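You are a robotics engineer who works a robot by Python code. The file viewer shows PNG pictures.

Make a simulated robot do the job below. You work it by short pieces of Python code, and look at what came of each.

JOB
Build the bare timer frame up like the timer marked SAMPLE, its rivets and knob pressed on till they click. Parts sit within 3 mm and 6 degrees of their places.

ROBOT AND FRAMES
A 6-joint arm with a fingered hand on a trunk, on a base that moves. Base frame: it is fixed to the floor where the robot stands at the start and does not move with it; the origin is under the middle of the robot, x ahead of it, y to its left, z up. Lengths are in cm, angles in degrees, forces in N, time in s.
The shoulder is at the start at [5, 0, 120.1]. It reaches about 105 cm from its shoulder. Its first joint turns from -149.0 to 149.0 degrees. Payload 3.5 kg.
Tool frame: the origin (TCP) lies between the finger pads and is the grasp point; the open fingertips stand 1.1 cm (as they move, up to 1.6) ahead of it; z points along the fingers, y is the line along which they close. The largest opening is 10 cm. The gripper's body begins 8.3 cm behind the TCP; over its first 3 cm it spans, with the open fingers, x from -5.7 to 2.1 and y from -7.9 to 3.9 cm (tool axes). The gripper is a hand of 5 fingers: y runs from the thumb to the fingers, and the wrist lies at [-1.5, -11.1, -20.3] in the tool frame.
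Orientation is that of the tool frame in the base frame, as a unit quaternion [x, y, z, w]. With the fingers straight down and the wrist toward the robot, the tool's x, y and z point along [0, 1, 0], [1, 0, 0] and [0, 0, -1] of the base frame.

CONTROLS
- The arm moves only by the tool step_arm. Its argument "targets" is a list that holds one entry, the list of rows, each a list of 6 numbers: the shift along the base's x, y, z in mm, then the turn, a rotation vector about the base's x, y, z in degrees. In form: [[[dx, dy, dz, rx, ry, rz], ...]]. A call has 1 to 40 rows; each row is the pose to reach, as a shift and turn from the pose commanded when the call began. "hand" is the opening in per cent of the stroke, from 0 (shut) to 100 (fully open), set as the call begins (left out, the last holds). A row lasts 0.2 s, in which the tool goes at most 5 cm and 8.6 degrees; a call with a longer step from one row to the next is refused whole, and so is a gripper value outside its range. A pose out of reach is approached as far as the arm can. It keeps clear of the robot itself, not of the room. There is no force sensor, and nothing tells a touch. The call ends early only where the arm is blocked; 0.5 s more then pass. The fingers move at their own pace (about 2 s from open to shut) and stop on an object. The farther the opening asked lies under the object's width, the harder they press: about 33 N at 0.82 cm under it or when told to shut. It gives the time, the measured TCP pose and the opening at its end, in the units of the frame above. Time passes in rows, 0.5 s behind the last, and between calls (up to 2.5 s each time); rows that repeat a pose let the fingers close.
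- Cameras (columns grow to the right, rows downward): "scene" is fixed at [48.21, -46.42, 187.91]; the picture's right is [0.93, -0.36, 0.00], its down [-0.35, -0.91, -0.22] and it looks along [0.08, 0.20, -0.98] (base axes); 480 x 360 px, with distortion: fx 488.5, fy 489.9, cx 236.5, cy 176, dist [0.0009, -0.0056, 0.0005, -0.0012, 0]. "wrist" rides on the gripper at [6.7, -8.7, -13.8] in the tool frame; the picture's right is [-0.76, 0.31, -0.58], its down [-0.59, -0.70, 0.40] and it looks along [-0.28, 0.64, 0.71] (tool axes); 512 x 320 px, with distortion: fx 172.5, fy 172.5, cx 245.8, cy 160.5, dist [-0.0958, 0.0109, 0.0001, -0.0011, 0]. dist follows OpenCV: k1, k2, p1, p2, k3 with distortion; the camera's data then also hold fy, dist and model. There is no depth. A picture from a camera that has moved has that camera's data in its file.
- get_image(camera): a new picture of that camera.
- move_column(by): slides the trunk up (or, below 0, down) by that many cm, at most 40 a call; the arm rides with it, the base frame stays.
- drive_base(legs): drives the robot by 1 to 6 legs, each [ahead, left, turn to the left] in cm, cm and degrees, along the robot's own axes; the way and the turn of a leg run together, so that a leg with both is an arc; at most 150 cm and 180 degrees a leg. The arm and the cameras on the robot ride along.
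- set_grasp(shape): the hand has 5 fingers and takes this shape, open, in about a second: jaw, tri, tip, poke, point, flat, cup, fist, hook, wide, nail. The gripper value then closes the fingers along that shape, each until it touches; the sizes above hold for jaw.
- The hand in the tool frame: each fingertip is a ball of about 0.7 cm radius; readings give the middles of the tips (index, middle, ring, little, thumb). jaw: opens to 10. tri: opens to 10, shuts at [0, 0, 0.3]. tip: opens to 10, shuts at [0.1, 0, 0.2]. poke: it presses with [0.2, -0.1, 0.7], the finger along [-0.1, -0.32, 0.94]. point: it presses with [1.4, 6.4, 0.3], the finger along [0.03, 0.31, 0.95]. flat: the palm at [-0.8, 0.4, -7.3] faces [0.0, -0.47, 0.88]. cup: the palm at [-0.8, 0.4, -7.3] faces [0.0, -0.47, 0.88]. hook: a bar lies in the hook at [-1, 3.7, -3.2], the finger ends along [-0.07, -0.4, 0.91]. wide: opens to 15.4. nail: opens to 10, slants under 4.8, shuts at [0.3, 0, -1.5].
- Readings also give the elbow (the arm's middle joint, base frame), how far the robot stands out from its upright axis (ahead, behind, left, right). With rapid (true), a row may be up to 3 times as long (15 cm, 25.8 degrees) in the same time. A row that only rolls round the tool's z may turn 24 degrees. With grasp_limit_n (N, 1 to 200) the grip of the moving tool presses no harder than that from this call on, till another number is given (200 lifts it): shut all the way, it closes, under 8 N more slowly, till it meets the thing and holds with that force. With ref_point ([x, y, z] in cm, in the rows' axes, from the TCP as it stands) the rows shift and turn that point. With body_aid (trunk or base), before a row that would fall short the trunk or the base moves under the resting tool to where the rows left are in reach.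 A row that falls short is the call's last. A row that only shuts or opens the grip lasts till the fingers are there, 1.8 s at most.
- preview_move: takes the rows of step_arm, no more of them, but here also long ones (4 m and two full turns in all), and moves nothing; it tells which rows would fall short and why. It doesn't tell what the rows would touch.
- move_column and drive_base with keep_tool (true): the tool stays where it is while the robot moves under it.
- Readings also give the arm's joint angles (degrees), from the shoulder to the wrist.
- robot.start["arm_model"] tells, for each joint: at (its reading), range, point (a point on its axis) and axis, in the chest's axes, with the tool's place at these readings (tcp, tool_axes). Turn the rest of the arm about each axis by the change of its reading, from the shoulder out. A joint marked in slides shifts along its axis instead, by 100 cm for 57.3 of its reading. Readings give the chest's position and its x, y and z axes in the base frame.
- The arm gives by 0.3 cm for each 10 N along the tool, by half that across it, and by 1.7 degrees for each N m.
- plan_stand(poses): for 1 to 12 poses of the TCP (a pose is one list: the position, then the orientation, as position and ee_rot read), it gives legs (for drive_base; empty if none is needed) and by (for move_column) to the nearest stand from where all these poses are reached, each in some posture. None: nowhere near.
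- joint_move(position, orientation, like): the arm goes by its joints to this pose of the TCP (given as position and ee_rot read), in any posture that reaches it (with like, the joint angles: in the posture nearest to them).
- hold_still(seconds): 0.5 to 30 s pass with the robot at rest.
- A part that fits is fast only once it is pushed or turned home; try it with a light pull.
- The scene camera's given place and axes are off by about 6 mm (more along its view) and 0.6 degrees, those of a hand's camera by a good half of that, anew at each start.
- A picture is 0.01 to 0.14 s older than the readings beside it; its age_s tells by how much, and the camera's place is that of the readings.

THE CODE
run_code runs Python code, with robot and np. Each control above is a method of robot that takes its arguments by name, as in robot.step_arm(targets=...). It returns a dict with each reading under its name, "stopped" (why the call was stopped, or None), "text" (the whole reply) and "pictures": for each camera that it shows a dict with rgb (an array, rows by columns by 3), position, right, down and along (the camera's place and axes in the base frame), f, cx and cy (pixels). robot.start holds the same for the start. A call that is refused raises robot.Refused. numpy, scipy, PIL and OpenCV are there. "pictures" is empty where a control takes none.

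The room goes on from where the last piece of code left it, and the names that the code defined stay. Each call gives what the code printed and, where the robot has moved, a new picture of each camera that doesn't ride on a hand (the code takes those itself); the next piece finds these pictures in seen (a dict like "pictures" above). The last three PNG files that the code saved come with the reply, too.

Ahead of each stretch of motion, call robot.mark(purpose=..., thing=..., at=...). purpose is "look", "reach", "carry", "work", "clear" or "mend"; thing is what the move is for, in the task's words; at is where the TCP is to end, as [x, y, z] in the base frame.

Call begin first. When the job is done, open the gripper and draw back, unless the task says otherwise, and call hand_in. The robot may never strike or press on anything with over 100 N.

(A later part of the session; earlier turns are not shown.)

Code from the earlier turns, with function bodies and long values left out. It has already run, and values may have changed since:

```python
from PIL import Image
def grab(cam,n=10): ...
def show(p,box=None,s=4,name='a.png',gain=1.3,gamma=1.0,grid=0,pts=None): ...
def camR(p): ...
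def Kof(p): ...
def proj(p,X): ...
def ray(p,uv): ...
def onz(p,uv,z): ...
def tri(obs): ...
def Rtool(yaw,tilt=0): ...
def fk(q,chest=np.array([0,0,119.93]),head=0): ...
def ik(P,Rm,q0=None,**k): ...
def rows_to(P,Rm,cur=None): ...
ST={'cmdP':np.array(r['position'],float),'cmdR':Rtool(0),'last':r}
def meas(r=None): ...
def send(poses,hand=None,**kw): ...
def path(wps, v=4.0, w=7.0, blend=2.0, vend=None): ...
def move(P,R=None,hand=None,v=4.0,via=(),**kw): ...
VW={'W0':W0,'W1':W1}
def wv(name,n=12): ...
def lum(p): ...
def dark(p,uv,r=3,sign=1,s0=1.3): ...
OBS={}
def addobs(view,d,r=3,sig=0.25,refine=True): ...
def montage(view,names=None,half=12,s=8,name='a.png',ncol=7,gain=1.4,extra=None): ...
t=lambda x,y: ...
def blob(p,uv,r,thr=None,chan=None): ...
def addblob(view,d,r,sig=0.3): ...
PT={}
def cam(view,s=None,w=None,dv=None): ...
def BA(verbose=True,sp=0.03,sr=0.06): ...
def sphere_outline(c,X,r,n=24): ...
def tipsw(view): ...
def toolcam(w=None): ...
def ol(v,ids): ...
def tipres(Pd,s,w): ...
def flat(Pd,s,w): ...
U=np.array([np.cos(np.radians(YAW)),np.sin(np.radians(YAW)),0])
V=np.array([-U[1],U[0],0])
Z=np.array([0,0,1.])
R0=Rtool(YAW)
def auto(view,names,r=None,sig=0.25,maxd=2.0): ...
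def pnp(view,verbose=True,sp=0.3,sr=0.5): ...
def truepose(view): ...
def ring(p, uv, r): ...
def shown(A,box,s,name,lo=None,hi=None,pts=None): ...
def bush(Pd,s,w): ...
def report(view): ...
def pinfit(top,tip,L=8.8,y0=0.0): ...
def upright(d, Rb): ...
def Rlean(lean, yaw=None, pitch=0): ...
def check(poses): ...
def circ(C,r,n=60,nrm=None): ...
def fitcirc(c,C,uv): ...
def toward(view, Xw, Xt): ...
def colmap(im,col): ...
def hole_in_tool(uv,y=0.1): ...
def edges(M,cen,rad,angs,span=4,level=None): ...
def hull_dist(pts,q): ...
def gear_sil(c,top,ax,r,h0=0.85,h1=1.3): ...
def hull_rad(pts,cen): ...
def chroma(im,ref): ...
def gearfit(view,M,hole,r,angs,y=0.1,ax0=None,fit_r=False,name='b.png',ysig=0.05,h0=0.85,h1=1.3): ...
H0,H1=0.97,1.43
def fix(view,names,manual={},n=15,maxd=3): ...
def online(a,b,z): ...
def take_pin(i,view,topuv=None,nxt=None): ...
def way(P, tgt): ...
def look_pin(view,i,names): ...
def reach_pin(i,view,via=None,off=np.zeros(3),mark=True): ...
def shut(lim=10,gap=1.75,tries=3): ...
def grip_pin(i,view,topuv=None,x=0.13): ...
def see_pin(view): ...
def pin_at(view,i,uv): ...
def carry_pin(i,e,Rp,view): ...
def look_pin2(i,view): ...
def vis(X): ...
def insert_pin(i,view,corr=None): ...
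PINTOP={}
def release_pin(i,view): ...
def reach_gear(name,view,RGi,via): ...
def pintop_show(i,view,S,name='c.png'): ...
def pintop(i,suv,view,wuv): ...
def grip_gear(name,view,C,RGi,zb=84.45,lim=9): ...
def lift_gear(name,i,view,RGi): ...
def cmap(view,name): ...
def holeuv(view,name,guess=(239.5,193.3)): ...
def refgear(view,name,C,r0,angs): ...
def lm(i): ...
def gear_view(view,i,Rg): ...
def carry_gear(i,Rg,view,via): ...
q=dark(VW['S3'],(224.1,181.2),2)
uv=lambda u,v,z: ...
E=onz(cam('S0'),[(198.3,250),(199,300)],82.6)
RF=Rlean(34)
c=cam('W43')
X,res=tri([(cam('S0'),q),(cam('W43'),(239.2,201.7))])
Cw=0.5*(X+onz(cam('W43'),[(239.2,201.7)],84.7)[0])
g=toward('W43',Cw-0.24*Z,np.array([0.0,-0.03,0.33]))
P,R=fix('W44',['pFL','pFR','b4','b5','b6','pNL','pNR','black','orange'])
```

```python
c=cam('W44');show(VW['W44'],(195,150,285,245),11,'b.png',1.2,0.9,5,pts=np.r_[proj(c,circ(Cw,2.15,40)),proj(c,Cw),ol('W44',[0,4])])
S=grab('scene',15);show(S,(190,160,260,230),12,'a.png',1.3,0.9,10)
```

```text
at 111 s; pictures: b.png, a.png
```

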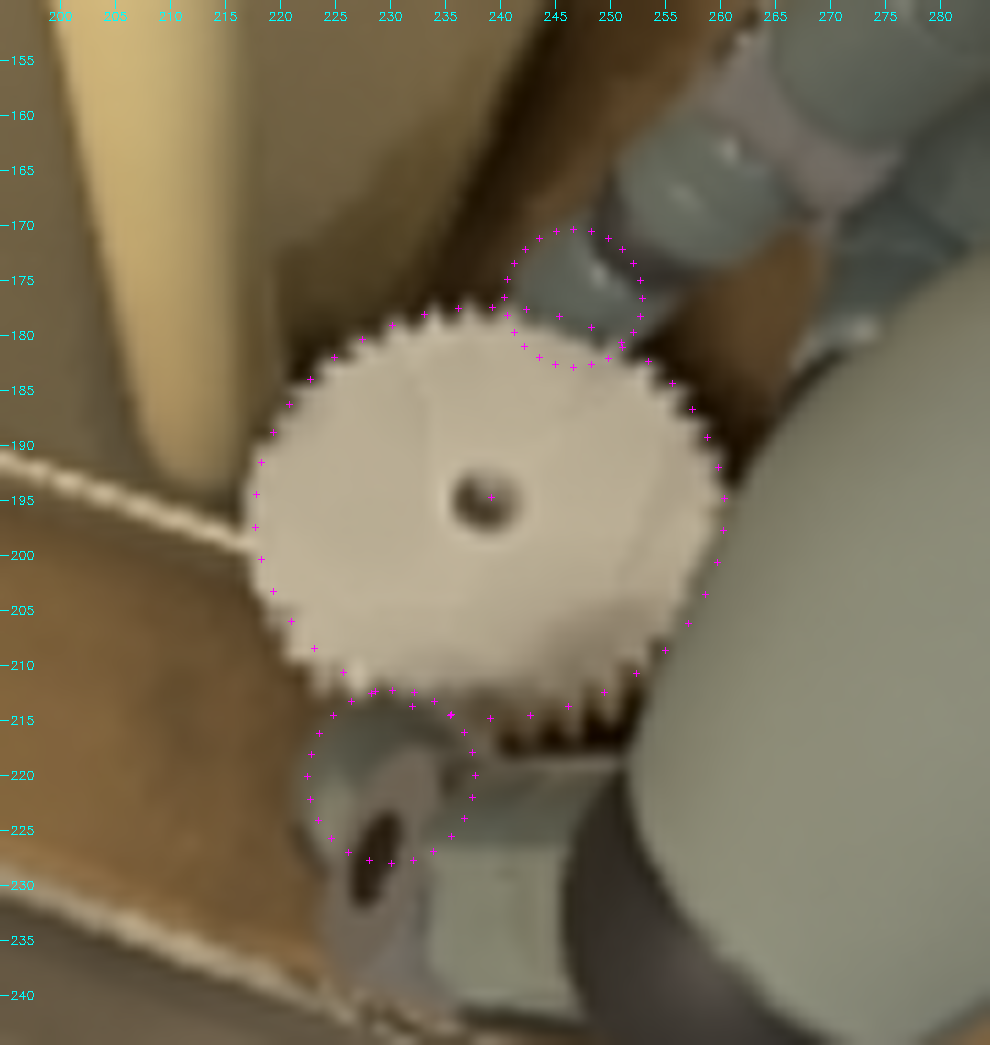

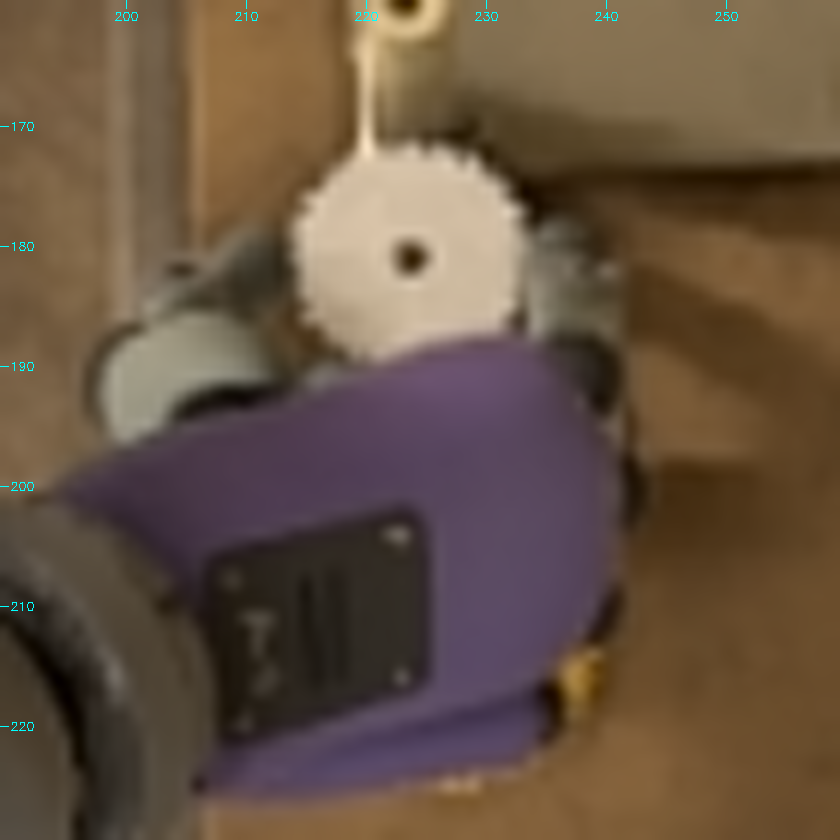

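```python
P=ST['cmdP']
r=send([(P,RF)]*3+[(P+0.3*Z-0.1*V,RF),(P+1.0*Z-0.3*V,RF),(P+2.0*Z-0.8*V,RF),(P+2.6*Z-1.2*V,RF)],hand=0,grasp_limit_n=6);print(r['fingertips'])
p=wv('W45',10);show(p,(195,150,285,245),11,'b.png',1.2,0.9,5,pts=np.r_[proj(cam('W44'),circ(Cw,2.15,40)),proj(cam('W44'),Cw),ol('W45',[0,4])])
```

```text
t 115.2 pos [ 54.15 -25.94  87.28] err [ 0.1  -0.13 -0.  ] rot [-0.12 -0.33  0.33] w 3.99 stopped None
[[-0.01, 3.41, 0.4], [-0.77, -1.69, -4.88], [-2.35, -1.98, -5.51], [-3.21, -1.69, -6.25], [0.03, -1.69, 0.31]]
at 115 s; pictures: scene, b.png
```

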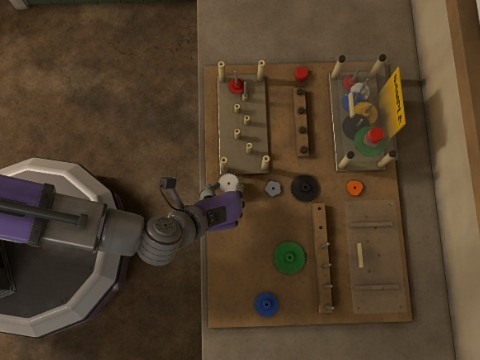

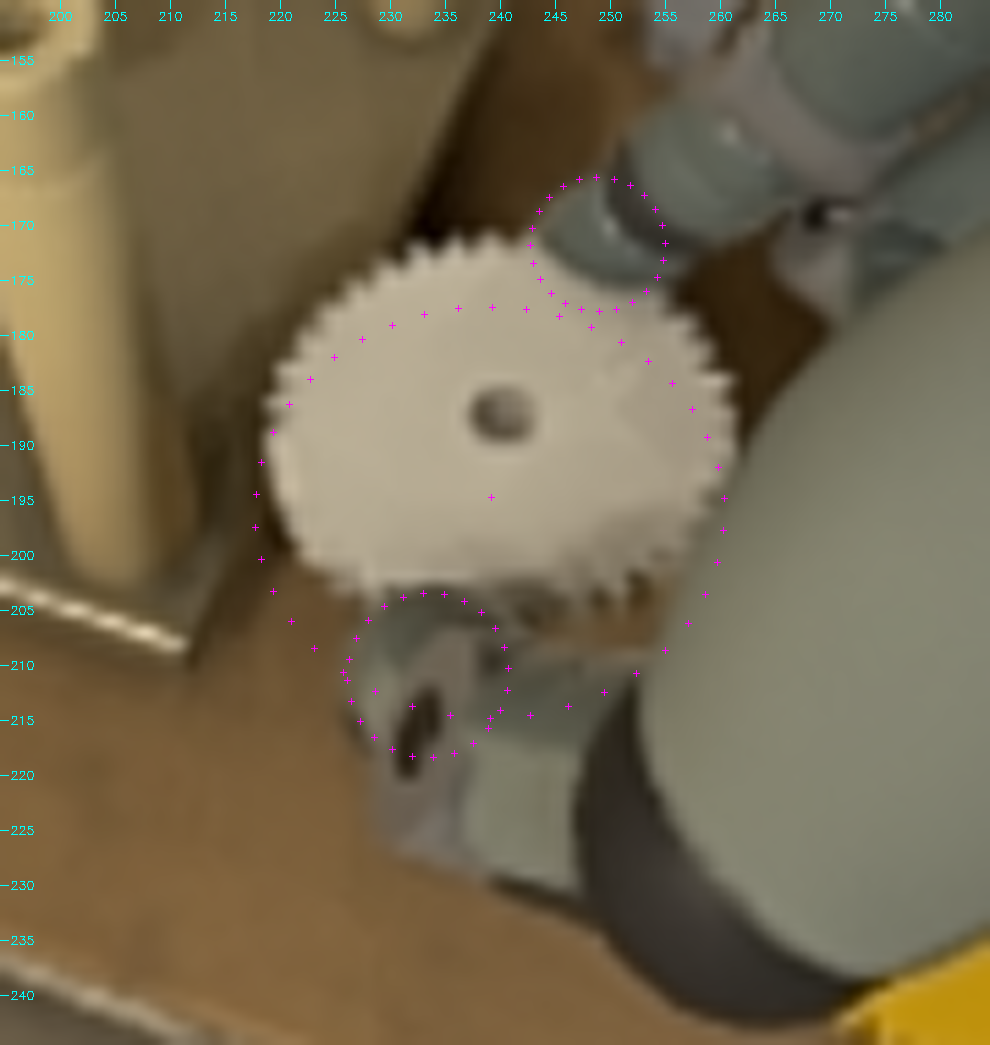

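```python
uvz=lambda u,v,z:u*U+v*V+z*Z
P=ST['cmdP'];print(P@U,P@V)
RE=Rlean(-72)
wps=[(uvz(59.2,-9,88.8),Rlean(28)),(uvz(58.8,-16,88.8),Rlean(0)),(uvz(58.2,-23,88.0),Rlean(-40)),(uvz(58.0,-27,86.6),RE)]
check(wps)
r=send(path(wps,v=3,w=7.5));print(r['fingertips'])
p=wv('W46',10);show(p,None,3,'b.png',1.4,0.9)
S=grab('scene',15);show(S,(150,200,290,330),7,'a.png',1.4,0.9,10)
```

```text
59.5602327592953 -6.284892502792387
[ 52.8  -28.25  88.8 ] [ 32.69  74.82   0.     3.12  42.47 -48.13 -25.23] 0.0
[ 50.09 -34.71  88.8 ] [ 30.21  77.86   0.     2.21   9.71 -41.75 -15.84] 0.0
[ 47.18 -41.11  88.  ] [ 23.02  72.57   0.     2.11 -50.3  -38.14  13.84] 0.0
[ 45.66 -44.81  86.6 ] [ 19.59  62.35   0.     4.21 -94.6  -49.55  35.43] 0.0
t 119.0 pos [ 45.57 -44.48  86.63] err [-0.09  0.33  0.03] rot [0.22 0.01 0.04] w 3.97 stopped None
[[0.06, 3.33, 0.36], [-0.77, -1.69, -4.88], [-2.35, -1.98, -5.51], [-3.21, -1.69, -6.25], [0.03, -1.69, 0.31]]
at 119 s; pictures: scene, b.png, a.png
```

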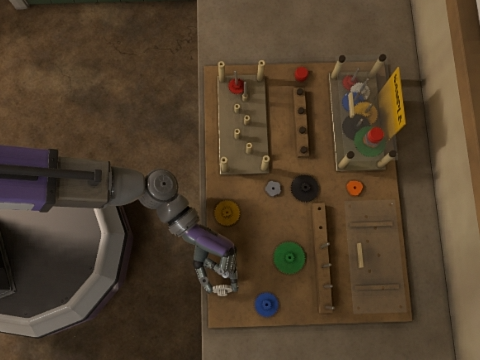

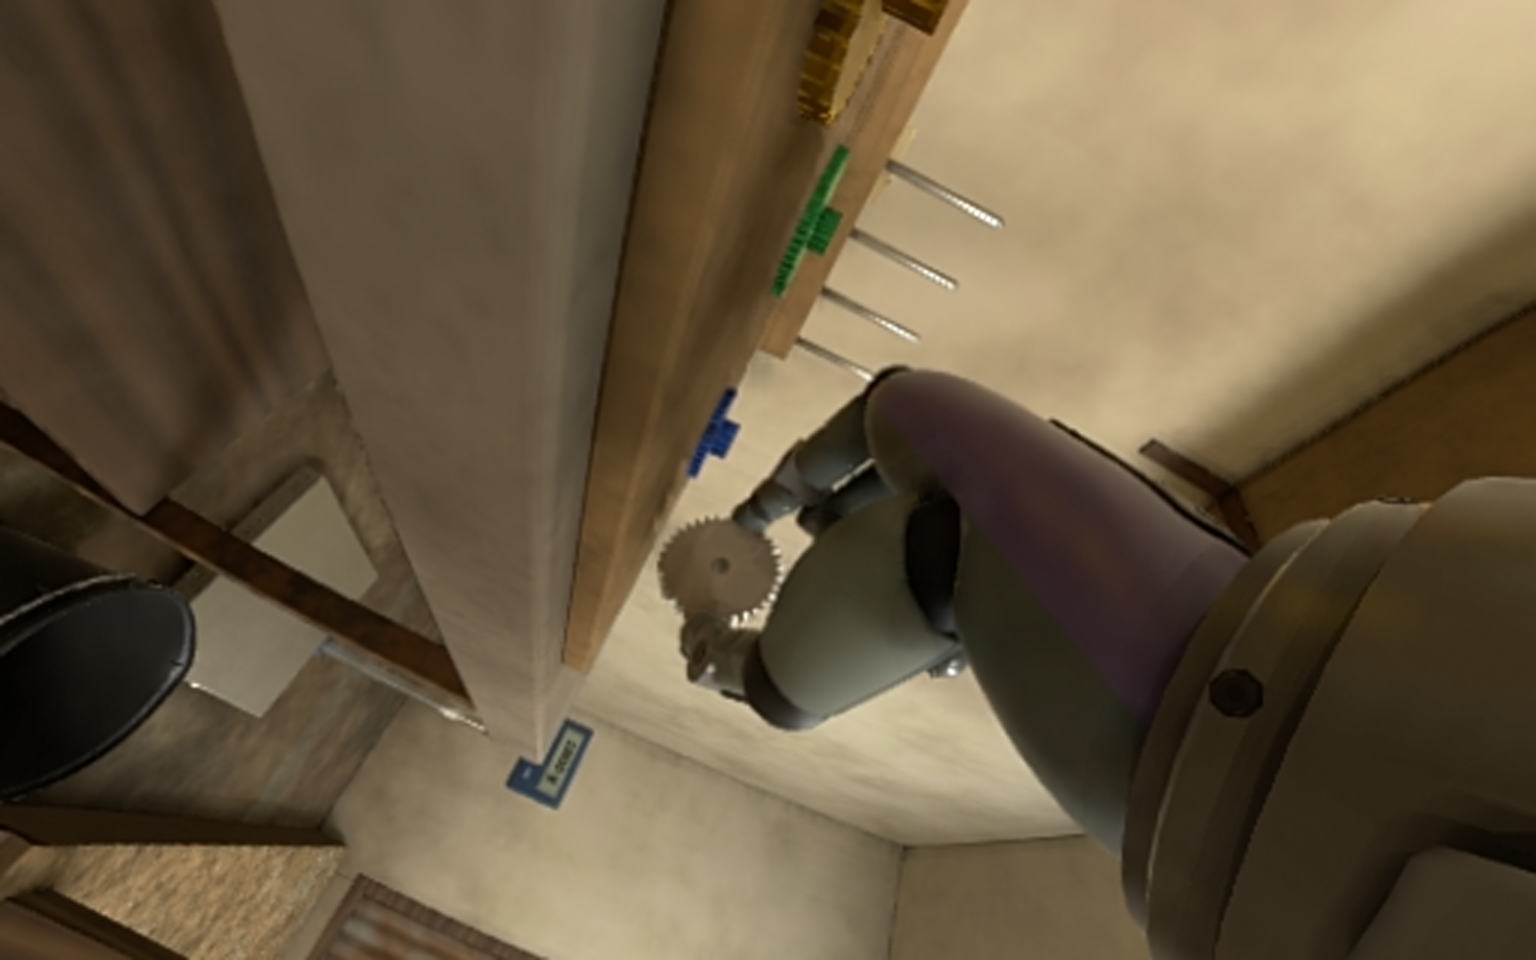

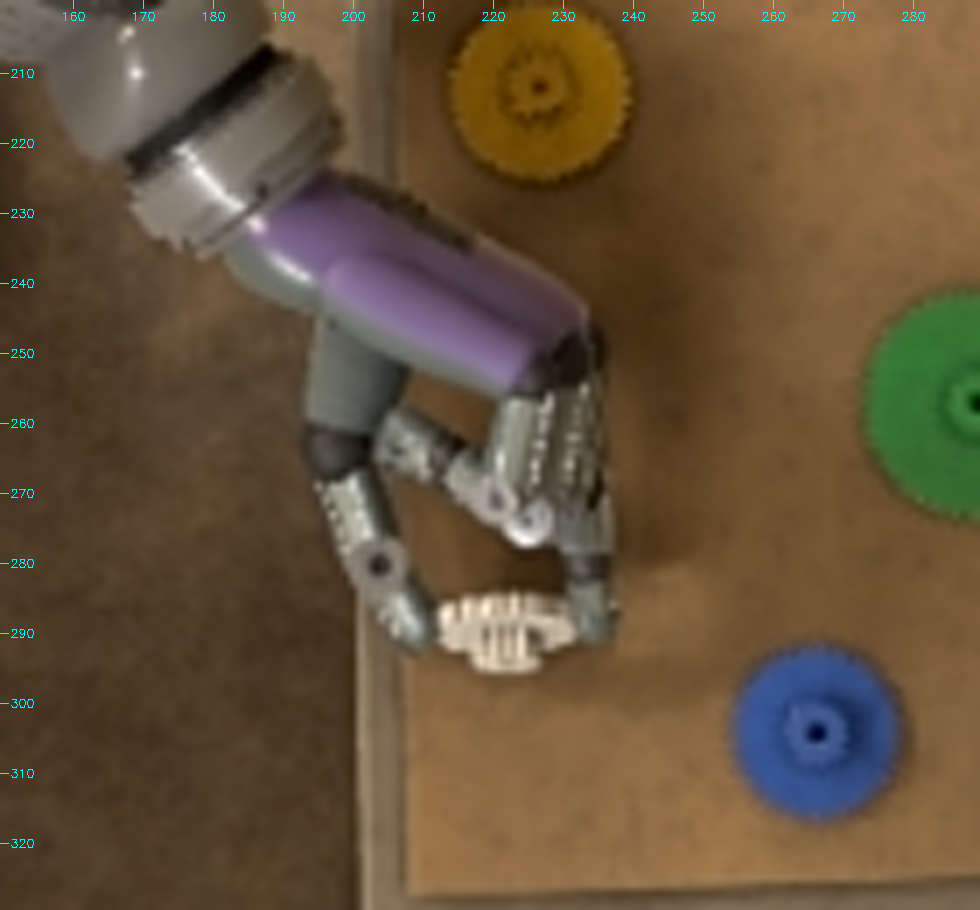

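```python
P=ST['cmdP'];Pc=P-1.22*Z
rows=[(P-0.5*Z,RE),(P-1.0*Z,RE),(Pc,RE)]
def arc(a): return Pc+2.0*(np.cos(np.radians(a))-np.cos(np.radians(74)))*V+2.0*(np.sin(np.radians(a))-np.sin(np.radians(74)))*Z-0.1*Z
rows+=[(arc(a),RE) for a in (70,62,54,47)]
r=send(rows);print(r['fingertips'])
p=wv('W47',10);show(p,(170,130,300,250),8,'b.png',1.4,0.9,10)
S=grab('scene',15);show(S,(190,250,260,320),11,'a.png',1.4,0.9,10)
```

```text
t 120.9 pos [ 45.72 -43.98  84.76] err [-0.21  0.07 -0.06] rot [ 0.17  0.09 -0.  ] w 3.97 stopped None
[[0.06, 3.33, 0.36], [-0.76, -1.6, -4.75], [-2.29, -1.9, -5.4], [-3.26, -1.71, -6.08], [-0.04, -1.6, 0.28]]
at 121 s; pictures: scene, b.png, a.png
```

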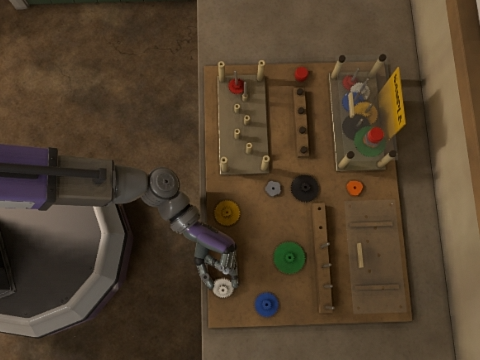

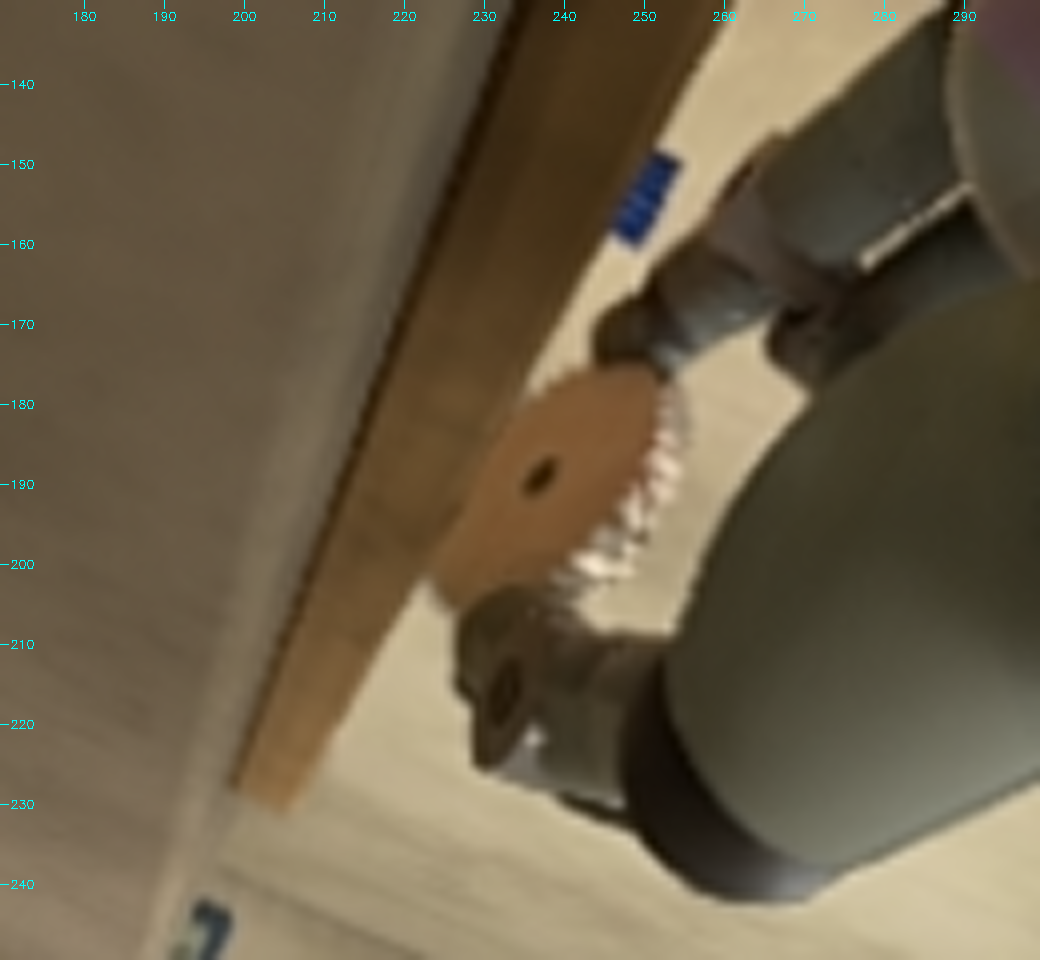

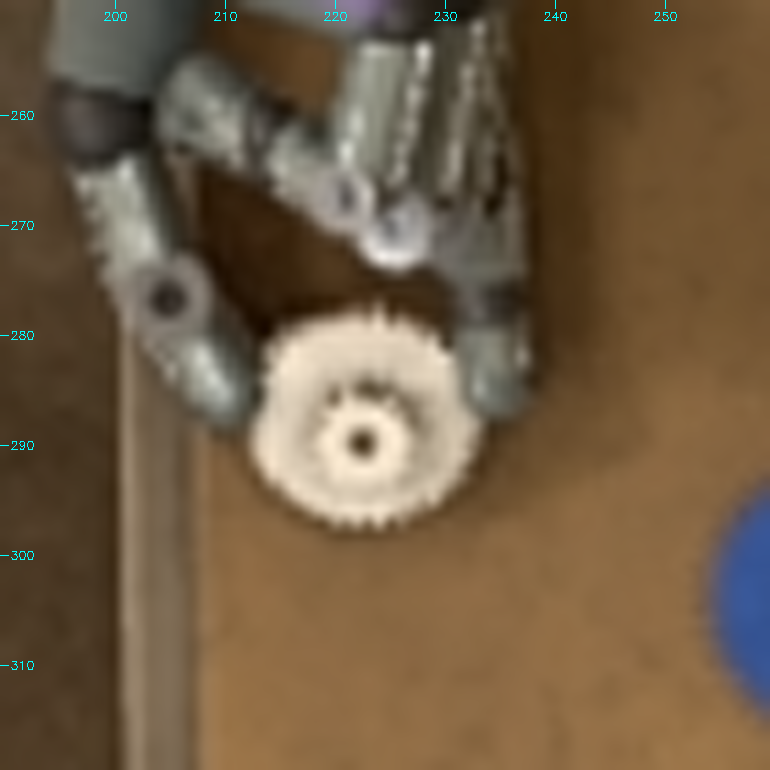

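```python
P=ST['cmdP']
r=send([(P-0.15*Z+0.1*V,RE),(P-0.3*Z+0.2*V,RE)])
P=ST['cmdP']
r=send([(P,RE),(P,RE)],hand=70,grasp_limit_n=200);print(r['fingertips'])
r=move(uvz(59,-26.5,90),R0,via=[(P+2*Z,RE),(P+4*Z,Rlean(-55))],v=3.5)
r=robot.set_grasp(shape='tri');ST['last']=r;print(r['fingertips'])
p=wv('W48',10);show(p,None,3,'b.png',1.4,0.9)
S=grab('scene',15);show(S,(190,250,260,320),11,'a.png',1.4,0.9,10)
```

```text
t 121.9 pos [ 45.89 -43.72  84.51] err [-0.11  0.14 -0.01] rot [ 0.17  0.09 -0.  ] w 3.77 stopped None
t 123.1 pos [ 45.9  -43.72  84.51] err [-0.1   0.14 -0.01] rot [ 0.17  0.09 -0.  ] w 6.96 stopped None
[[-0.01, 4.12, 0.27], [-0.91, -1.21, -3.18], [-2.28, -1.73, -4.09], [-3.31, -1.55, -4.76], [-0.01, -4.28, 0.32]]
t 126.1 pos [ 46.75 -44.55  89.91] err [-0.02  0.12 -0.09] rot [-0.09 -0.07  0.22] w 6.97 stopped None
[[0.76, 5.54, 0.06], [-0.91, 5.24, 0.49], [-2.28, -1.73, -4.09], [-3.31, -1.55, -4.76], [0.0, -5.79, 0.29]]
at 127 s; pictures: scene, b.png, a.png
```

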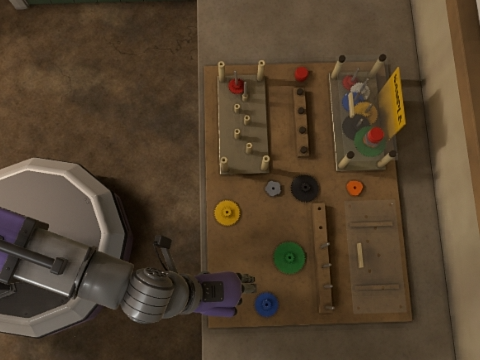

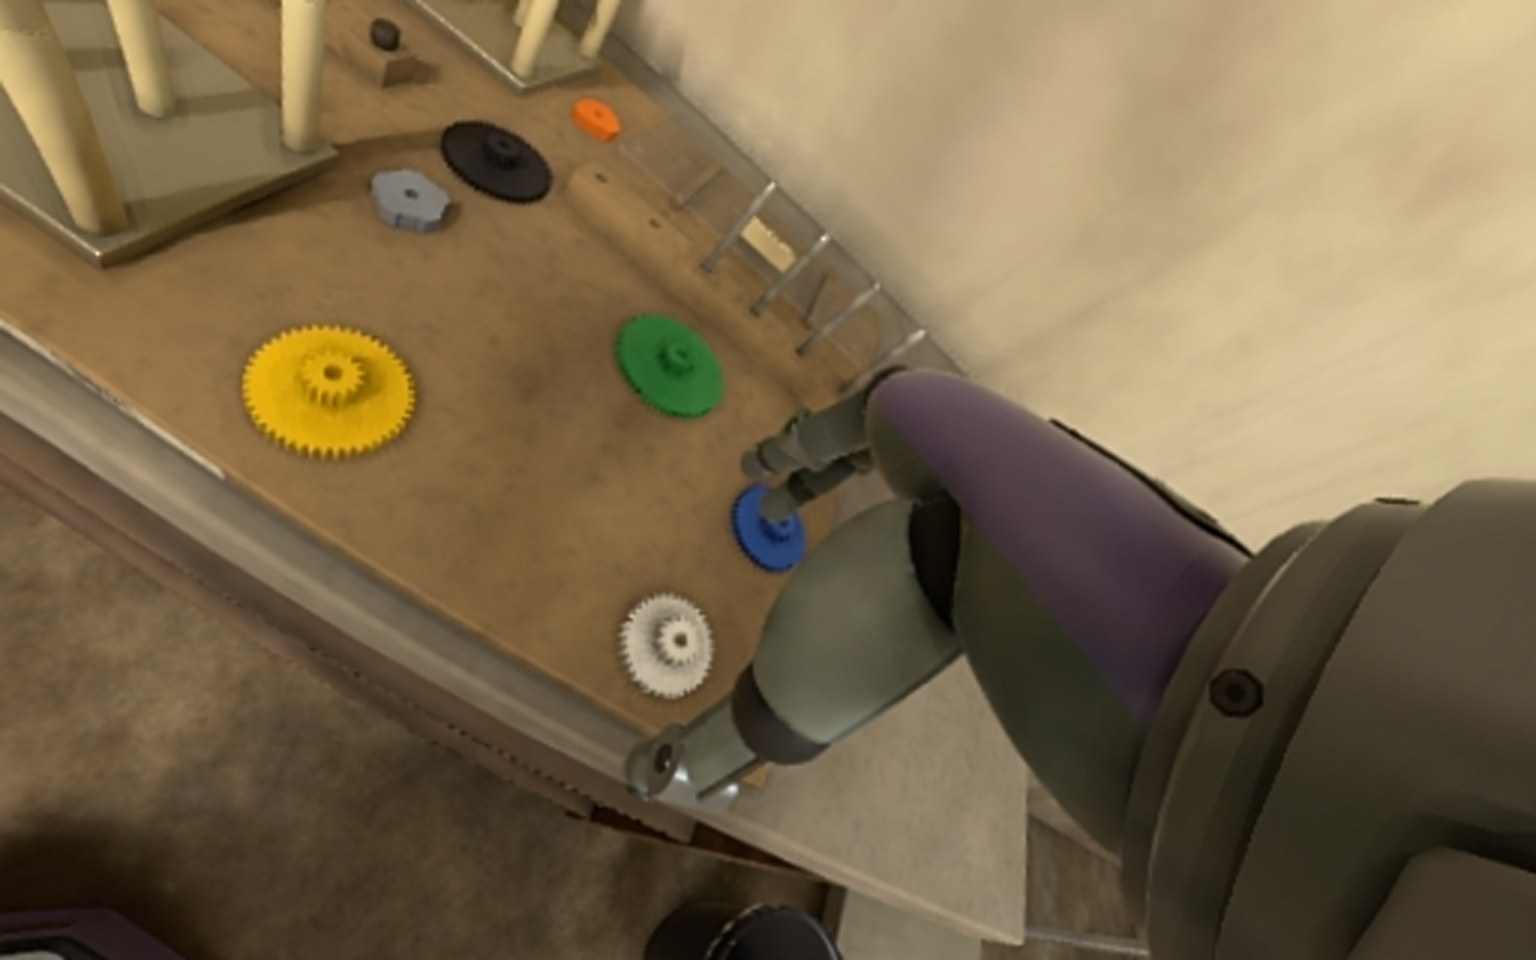

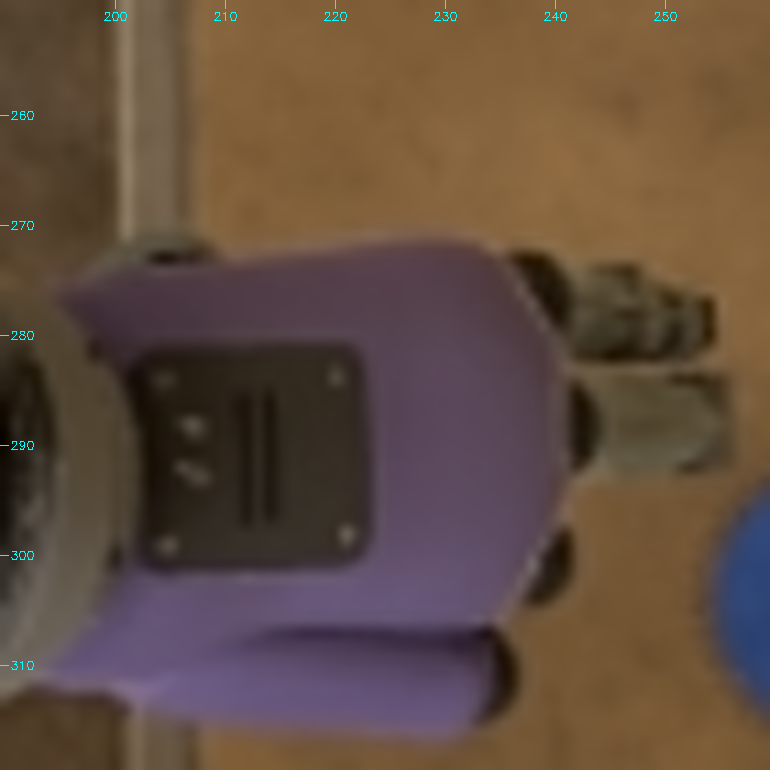

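```python
P,R=fix('W48',['yellow','green','gray','black','orange'])
q=dark(VW['W48'],t(680,640),3);Cw=onz(cam('W48'),[q],84.73)[0];print(q,Cw)
g=np.array([Cw[0],Cw[1],84.45+1.0])-R0@np.array([-0.05,0.0,0.35])-np.array([-0.05,0.12,0.0])
robot.mark(purpose='reach',thing='white gear',at=list(g-Z))
move(g,R0,hand=26,v=1.5);print(ST['last']['fingertips'])
P,R=fix('W49',['yellow','green','gray','black','orange'])
c=cam('W49');show(VW['W49'],(200,160,275,230),12,'b.png',1.3,0.9,5,pts=np.r_[proj(c,[Cw]),ol('W49',[0,1,4])])
```

```text
W48 dv [ 0.18 -0.03  0.05  0.01 -0.04 -0.  ] sd [0.05 0.03 0.06 0.1  0.1  0.09] rms 0.16
{'yellow': (0.1, 0.1), 'green': (-0.2, -0.2), 'gray': (0.1, -0.2)}
W48 true [ 46.73 -44.54  89.85] true-cmd [-0.04  0.14 -0.15] rot [-0.14  0.    0.2 ] read-cmd [-0.02  0.13 -0.1 ]
[226.42 213.  ] [ 46.1  -45.81  84.73]
t 128.5 pos [ 46.04 -45.82  85.72] err [-0.13  0.07 -0.08] rot [-0.09 -0.07  0.22] w 3.09 stopped None
[[0.97, 2.14, 0.39], [-0.89, 2.07, 0.4], [-2.28, -1.73, -4.09], [-3.31, -1.55, -4.76], [0.01, -2.61, 0.3]]
W49 dv [-0.   -0.03  0.01  0.01 -0.06  0.  ] sd [0.04 0.03 0.05 0.09 0.09 0.07] rms 0.14
{'yellow': (0.0, 0.0), 'green': (-0.1, 0.1), 'gray': (0.1, 0.1), 'black': (-0.1, -0.2), 'orange': (0.2, -0.2)}
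W49 true [ 46.05 -45.84  85.78] true-cmd [-0.12  0.05 -0.02] rot [-0.2   0.01  0.22] read-cmd [-0.13  0.07 -0.08]
at 129 s; pictures: scene, b.png
```

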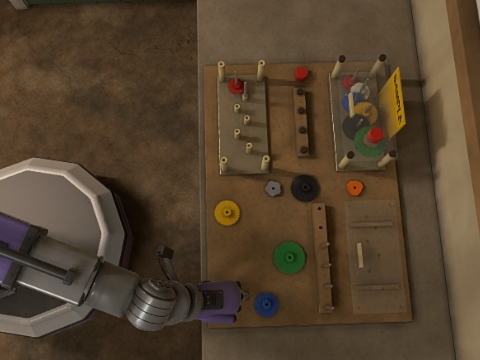

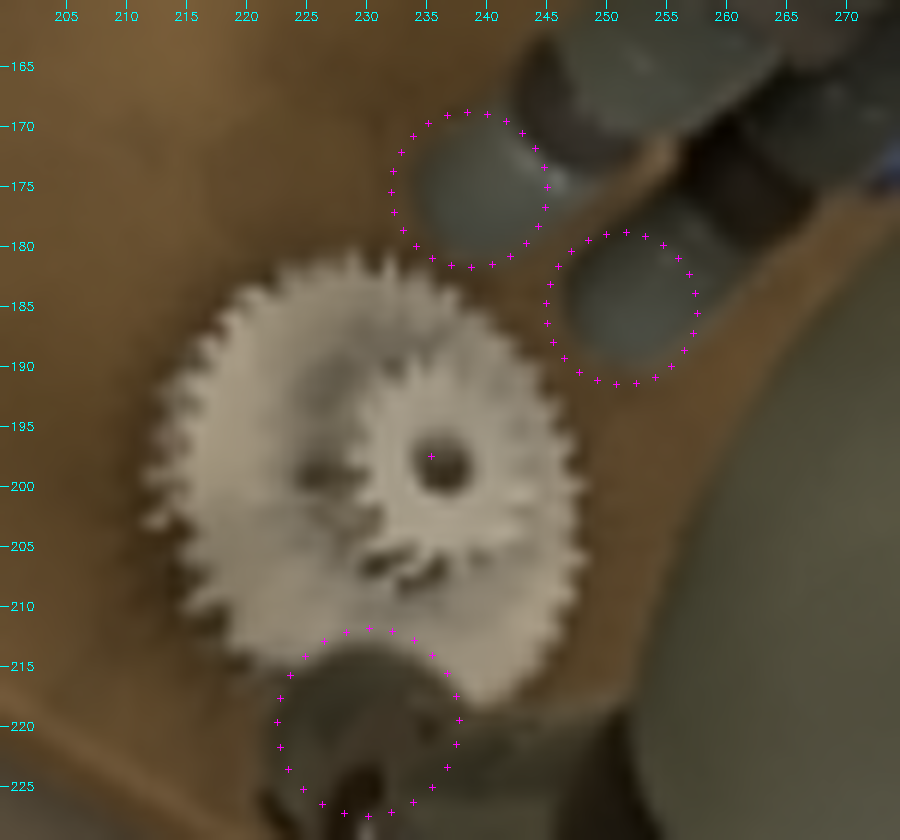

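```python
Cw=onz(cam('W49'),[(236.3,198.3)],84.73)[0]
g=toward('W49',np.array([Cw[0],Cw[1],83.76-0.15]),np.array([-0.02,-0.05,1.1]))
P=ST['cmdP'];send([(P+(g-P)*k,R0) for k in (0.35,0.8,1)])
r=send([(g,R0)]*4,hand=0,grasp_limit_n=8);print(r['fingertips'])
p=wv('W50',10);a=show(p,(200,160,275,230),10,'a.png',1.3,0.9,5)
b=PT['b2'];robot.mark(purpose='carry',thing='white gear',at=[b[0],b[1],b[2]+1.6])
r=send([(g+h*Z,R0) for h in (0.1,0.5,1.2,1.8,2.0)]);print(r['fingertips'])
p=wv('W51',15);b=show(p,(200,160,275,230),10,'a.png',1.3,0.9,5)
Image.fromarray(np.hstack([a,b])).save('a.png')
```

```text
t 129.4 pos [ 46.14 -45.93  84.71] err [-0.08  0.04 -0.02] rot [-0.09 -0.07  0.22] w 2.62 stopped None
t 130.7 pos [ 46.15 -45.94  84.74] err [-0.07  0.03  0.01] rot [-0.09 -0.07  0.22] w 1.94 stopped None
[[0.79, 1.1, 0.29], [-0.98, 1.77, 0.35], [-2.28, -1.73, -4.09], [-3.28, -1.56, -4.91], [0.03, -2.01, 0.29]]
t 132.3 pos [ 46.07 -45.9   86.76] err [-0.15  0.07  0.03] rot [-0.07  0.09  0.22] w 1.99 stopped None
[[0.79, 1.1, 0.29], [-0.92, 1.9, 0.51], [-2.26, -2.0, -5.26], [-3.09, -1.75, -6.11], [-0.04, -1.85, 0.23]]
at 132 s; pictures: scene, a.png
```

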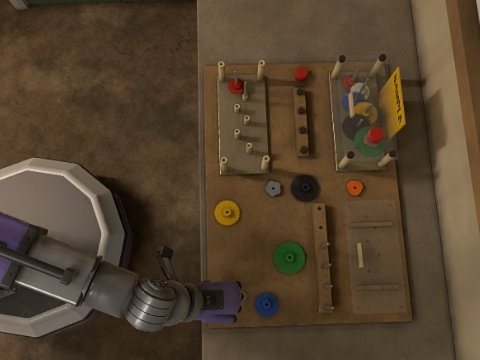

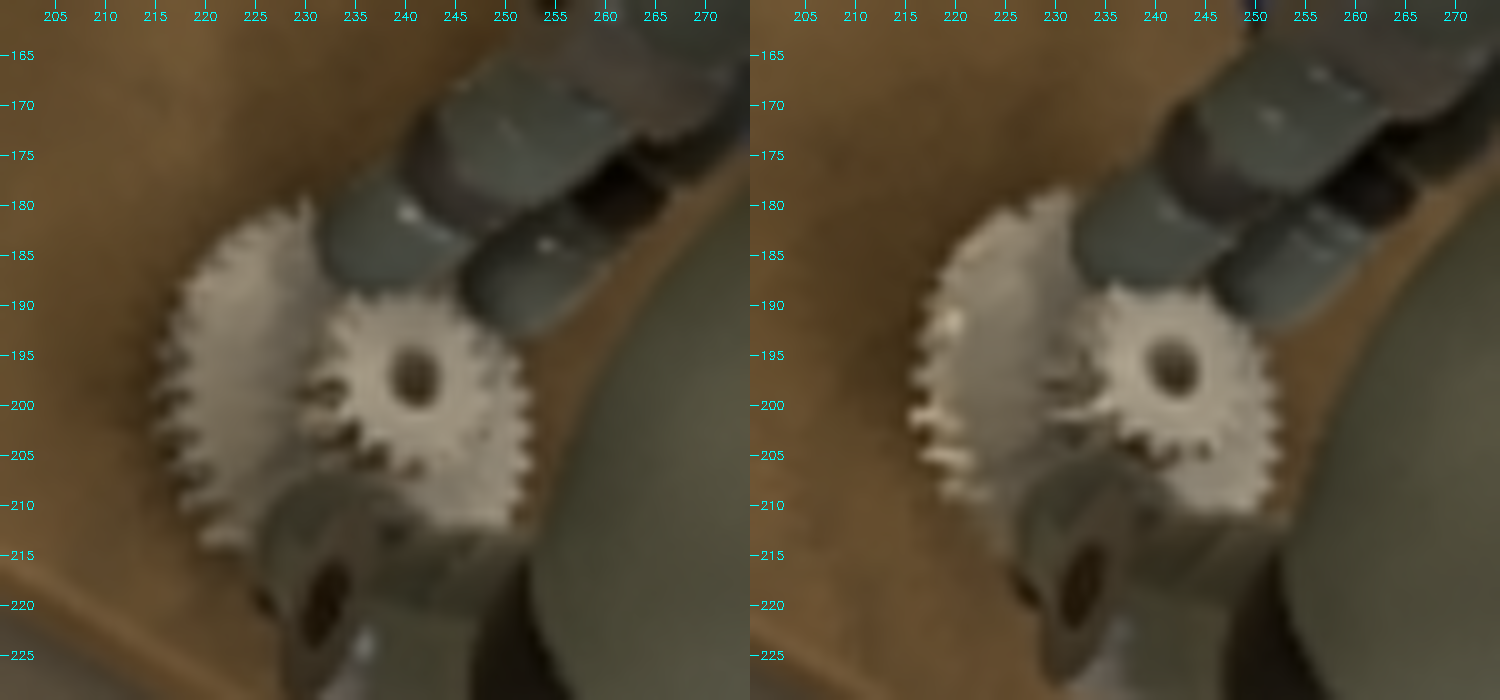

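```python
ang=np.r_[np.arange(135,250,4),np.arange(-5,38,4)]
for v,h,yy in [('W50',(241.0,197.2),-0.25),('W51',(241.8,196.3),-0.15)]:
    top,ax,_r=gearfit(v,cmap(v,'white'),np.array(h),2.11,ang,y=yy,h0=H0,h1=H1,ysig=0.15)
```

```text
top [-0.17 -0.02  0.23] bottom [-0.14  0.14  1.65] r 2.11 tilt u,v [6.36 0.92] rms 0.65
top [-0.13  0.02  0.05] bottom [-0.04  0.1   1.48] r 2.11 tilt u,v [3.24 3.59] rms 0.64
at 132 s; pictures: b.png
```

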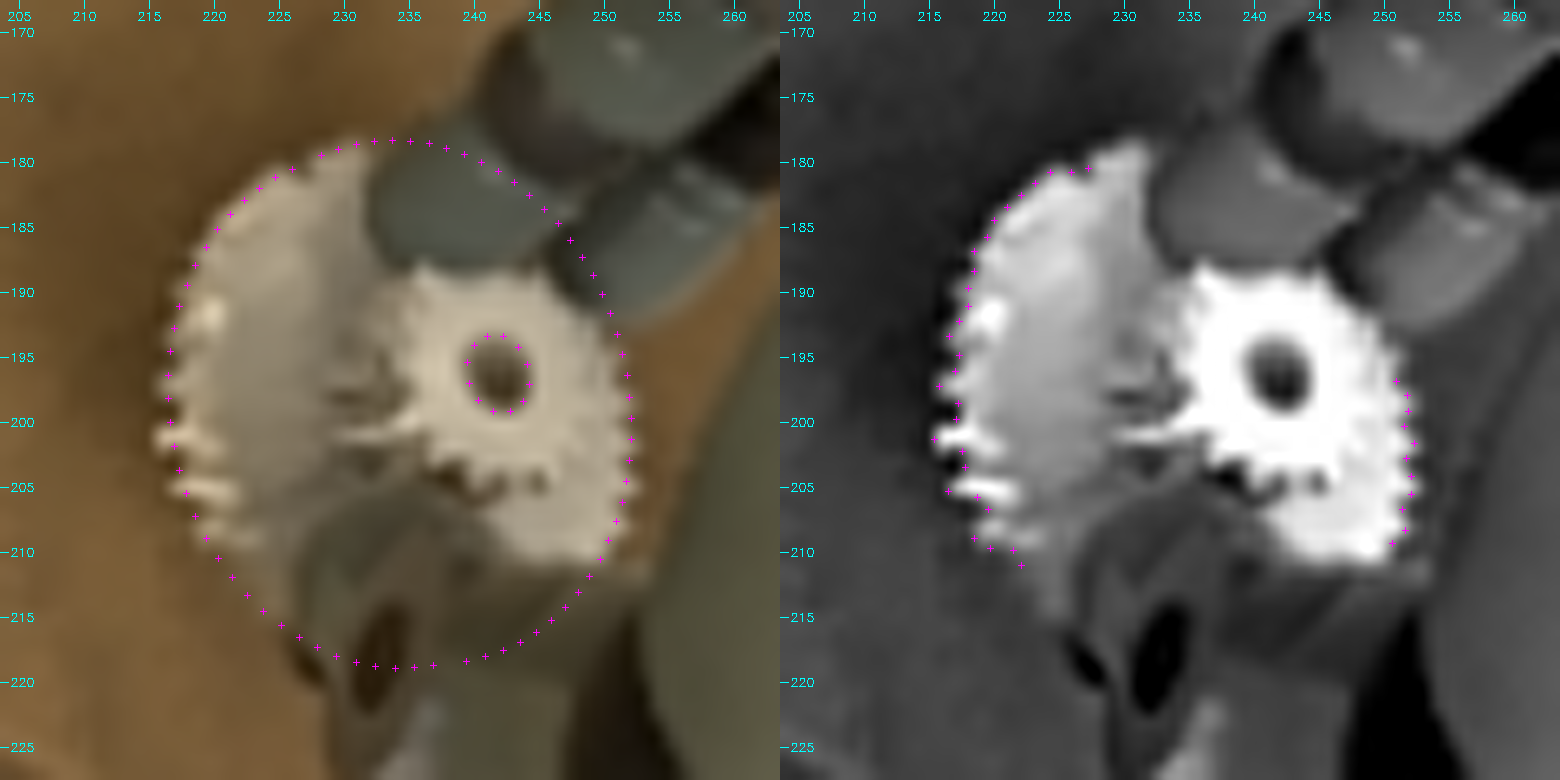

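```python
r=move(np.array([56.5,-32.5,87.3]),R0,v=2.2);print(r['fingertips'])
p=wv('W52',15);a=show(VW['W51'],(200,160,275,230),10,'a.png',1.3,0.9,5);b=show(p,(200,160,275,230),10,'a.png',1.3,0.9,5)
Image.fromarray(np.hstack([a,b])).save('a.png')
print(dark(VW['W51'],(241.8,196.3),4,s0=2),dark(p,(241.8,196.3),4,s0=2))
```

```text
t 134.8 pos [ 56.31 -32.28  87.18] err [-0.19  0.22 -0.12] rot [ 0.23 -0.12  0.22] w 1.99 stopped None
[[0.79, 1.1, 0.29], [-0.88, 2.0, 0.5], [-2.31, -1.79, -5.51], [-3.19, -1.79, -6.22], [-0.04, -1.85, 0.23]]
[241.93 196.42] [242.23 196.8 ]
at 135 s; pictures: scene, a.png
```

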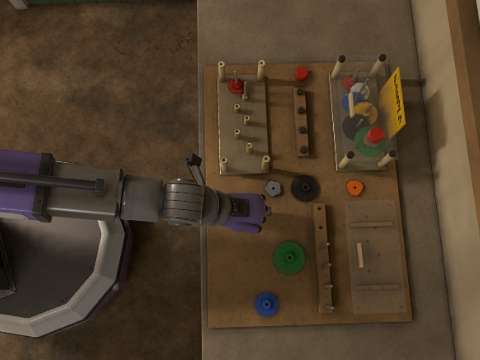

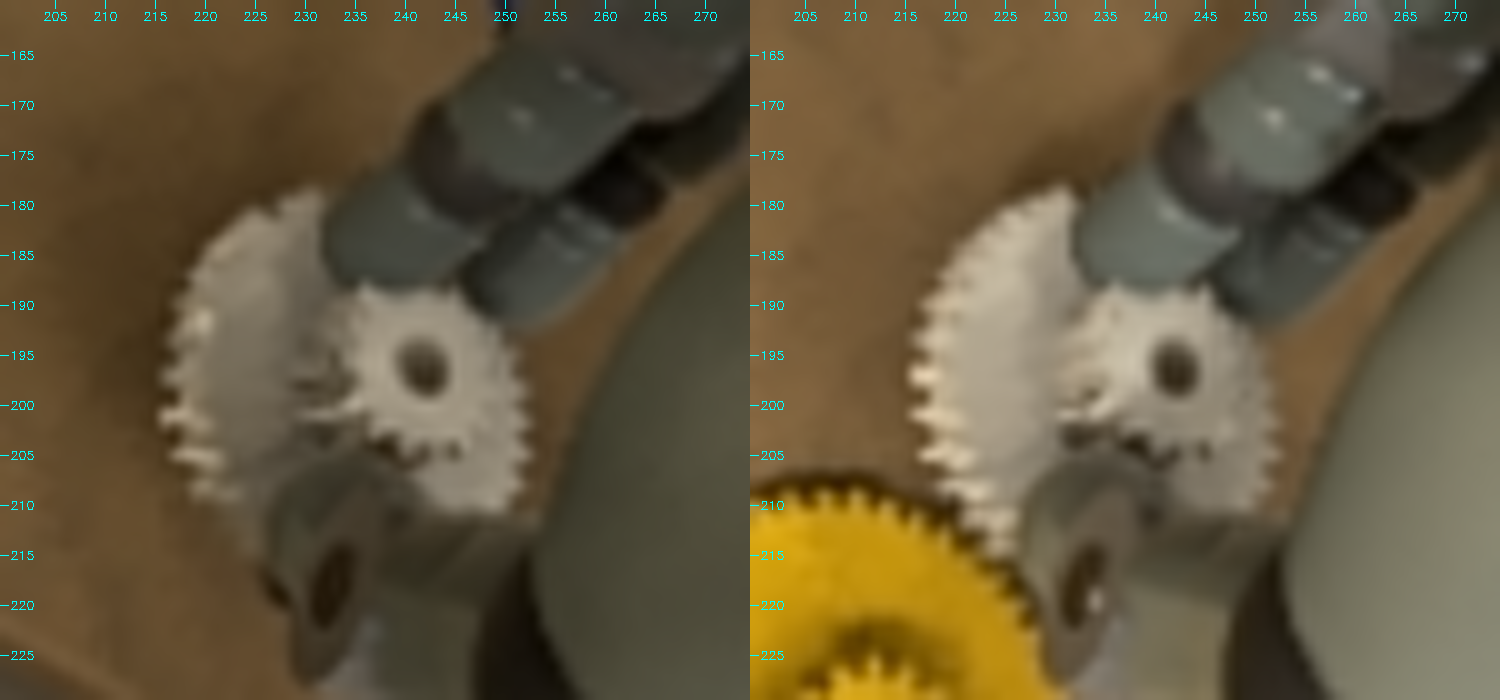

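```python
auto('W50',['yellow','gray','black','green'],sig=0.3,maxd=3);pnp('W50',sp=0.1,sr=0.1);P,R=truepose('W50');X=onz(cam('W50'),[(241.0,197.2)],84.73)[0];ct=R.T@(X-P);print('on table',ct)
ang=np.r_[np.arange(140,255,4),np.arange(-5,36,4)]
_=gearfit('W50',cmap('W50','white'),np.array((241.0,197.2)),2.11,ang,y=ct[1],h0=H0,h1=H1,ysig=0.02,name='a.png',fit_r=True)
top,ax,GR=gearfit('W52',cmap('W52','white'),np.array((241.9,196.4)),_[2],ang,y=ct[1]+0.08,h0=H0,h1=H1,ysig=0.05,name='a.png')
bot=top+H1*ax
def carry_gear(i,Rg,view,via):
    tgt=PINTOP[i]+0.55*Z-Rg@bot-np.array([-0.1,0.14,0.0])
    move(tgt,Rg,via=via+[(tgt+np.array([-0.7,-2.5,1.6]),Rg),(tgt+1.3*Z,Rg)],v=2.8);print(ST['last']['fingertips'])
    return gear_view(view,i,Rg)
Rg=R0
off=carry_gear(1,Rg,'W53',[(np.array([57.2,-30.5,94.5]),R0),(np.array([59,-25,96]),R0)])
```

```text
yellow [98.19 78.84] [-0.76  0.83] | gray [134.58  23.3 ] [-0.77  0.59] | black [170.31  11.51] [-0.12 -0.49] | green [237.96  89.99] [-0.45  0.47] | 
W50 dv [ 0.08 -0.02  0.04 -0.01  0.05 -0.03] sd [0.05 0.03 0.05 0.09 0.09 0.08] rms 0.3
{'yellow': (-0.0, -0.1), 'gray': (0.2, -0.3), 'black': (-0.3, 0.7), 'green': (0.2, -0.1)}
on table [-0.05 -0.16  0.  ]
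top [-0.05 -0.16 -0.01] bottom [-0.03  0.05  1.4 ] r 2.05 tilt u,v [8.55 0.57] rms 0.6
top [-0.03 -0.11 -0.15] bottom [0.06 0.   1.27] r 2.06 tilt u,v [4.57 3.79] rms 0.57
t 138.8 pos [65.34 -8.3  94.91] err [-0.15  0.04  0.04] rot [ 0.23 -0.12  0.22] w 1.99 stopped None
[[0.79, 1.1, 0.29], [-0.88, 2.0, 0.5], [-2.31, -1.79, -5.51], [-3.19, -1.79, -6.22], [-0.04, -1.85, 0.23]]
W53 dv [ 0.03  0.1  -0.04  0.05  0.01 -0.16] sd [0.02 0.02 0.04 0.09 0.08 0.07] rms 0.25
{'pFL': (0.1, -0.3), 'pFR': (0.2, 0.3), 'b3': (-0.2, -0.1), 'b5': (-0.2, -0.2), 'pNL': (0.3, 0.3), 'pNR': (-0.4, 0.1), 'yellow': (0.0, 0.2), 'sFL': (-0.3, -0.3), 'sFR': (0.1, -0.3), 'r1': (-0.3, -0.2)}
W53 true [65.39 -8.1  94.82] true-cmd [-0.1   0.24 -0.05] rot [ 0.26 -0.04  0.13] read-cmd [-0.15  0.04  0.04]
hole-pin [-0.    0.11  0.5 ]
at 139 s; pictures: scene, a.png, b.png
```

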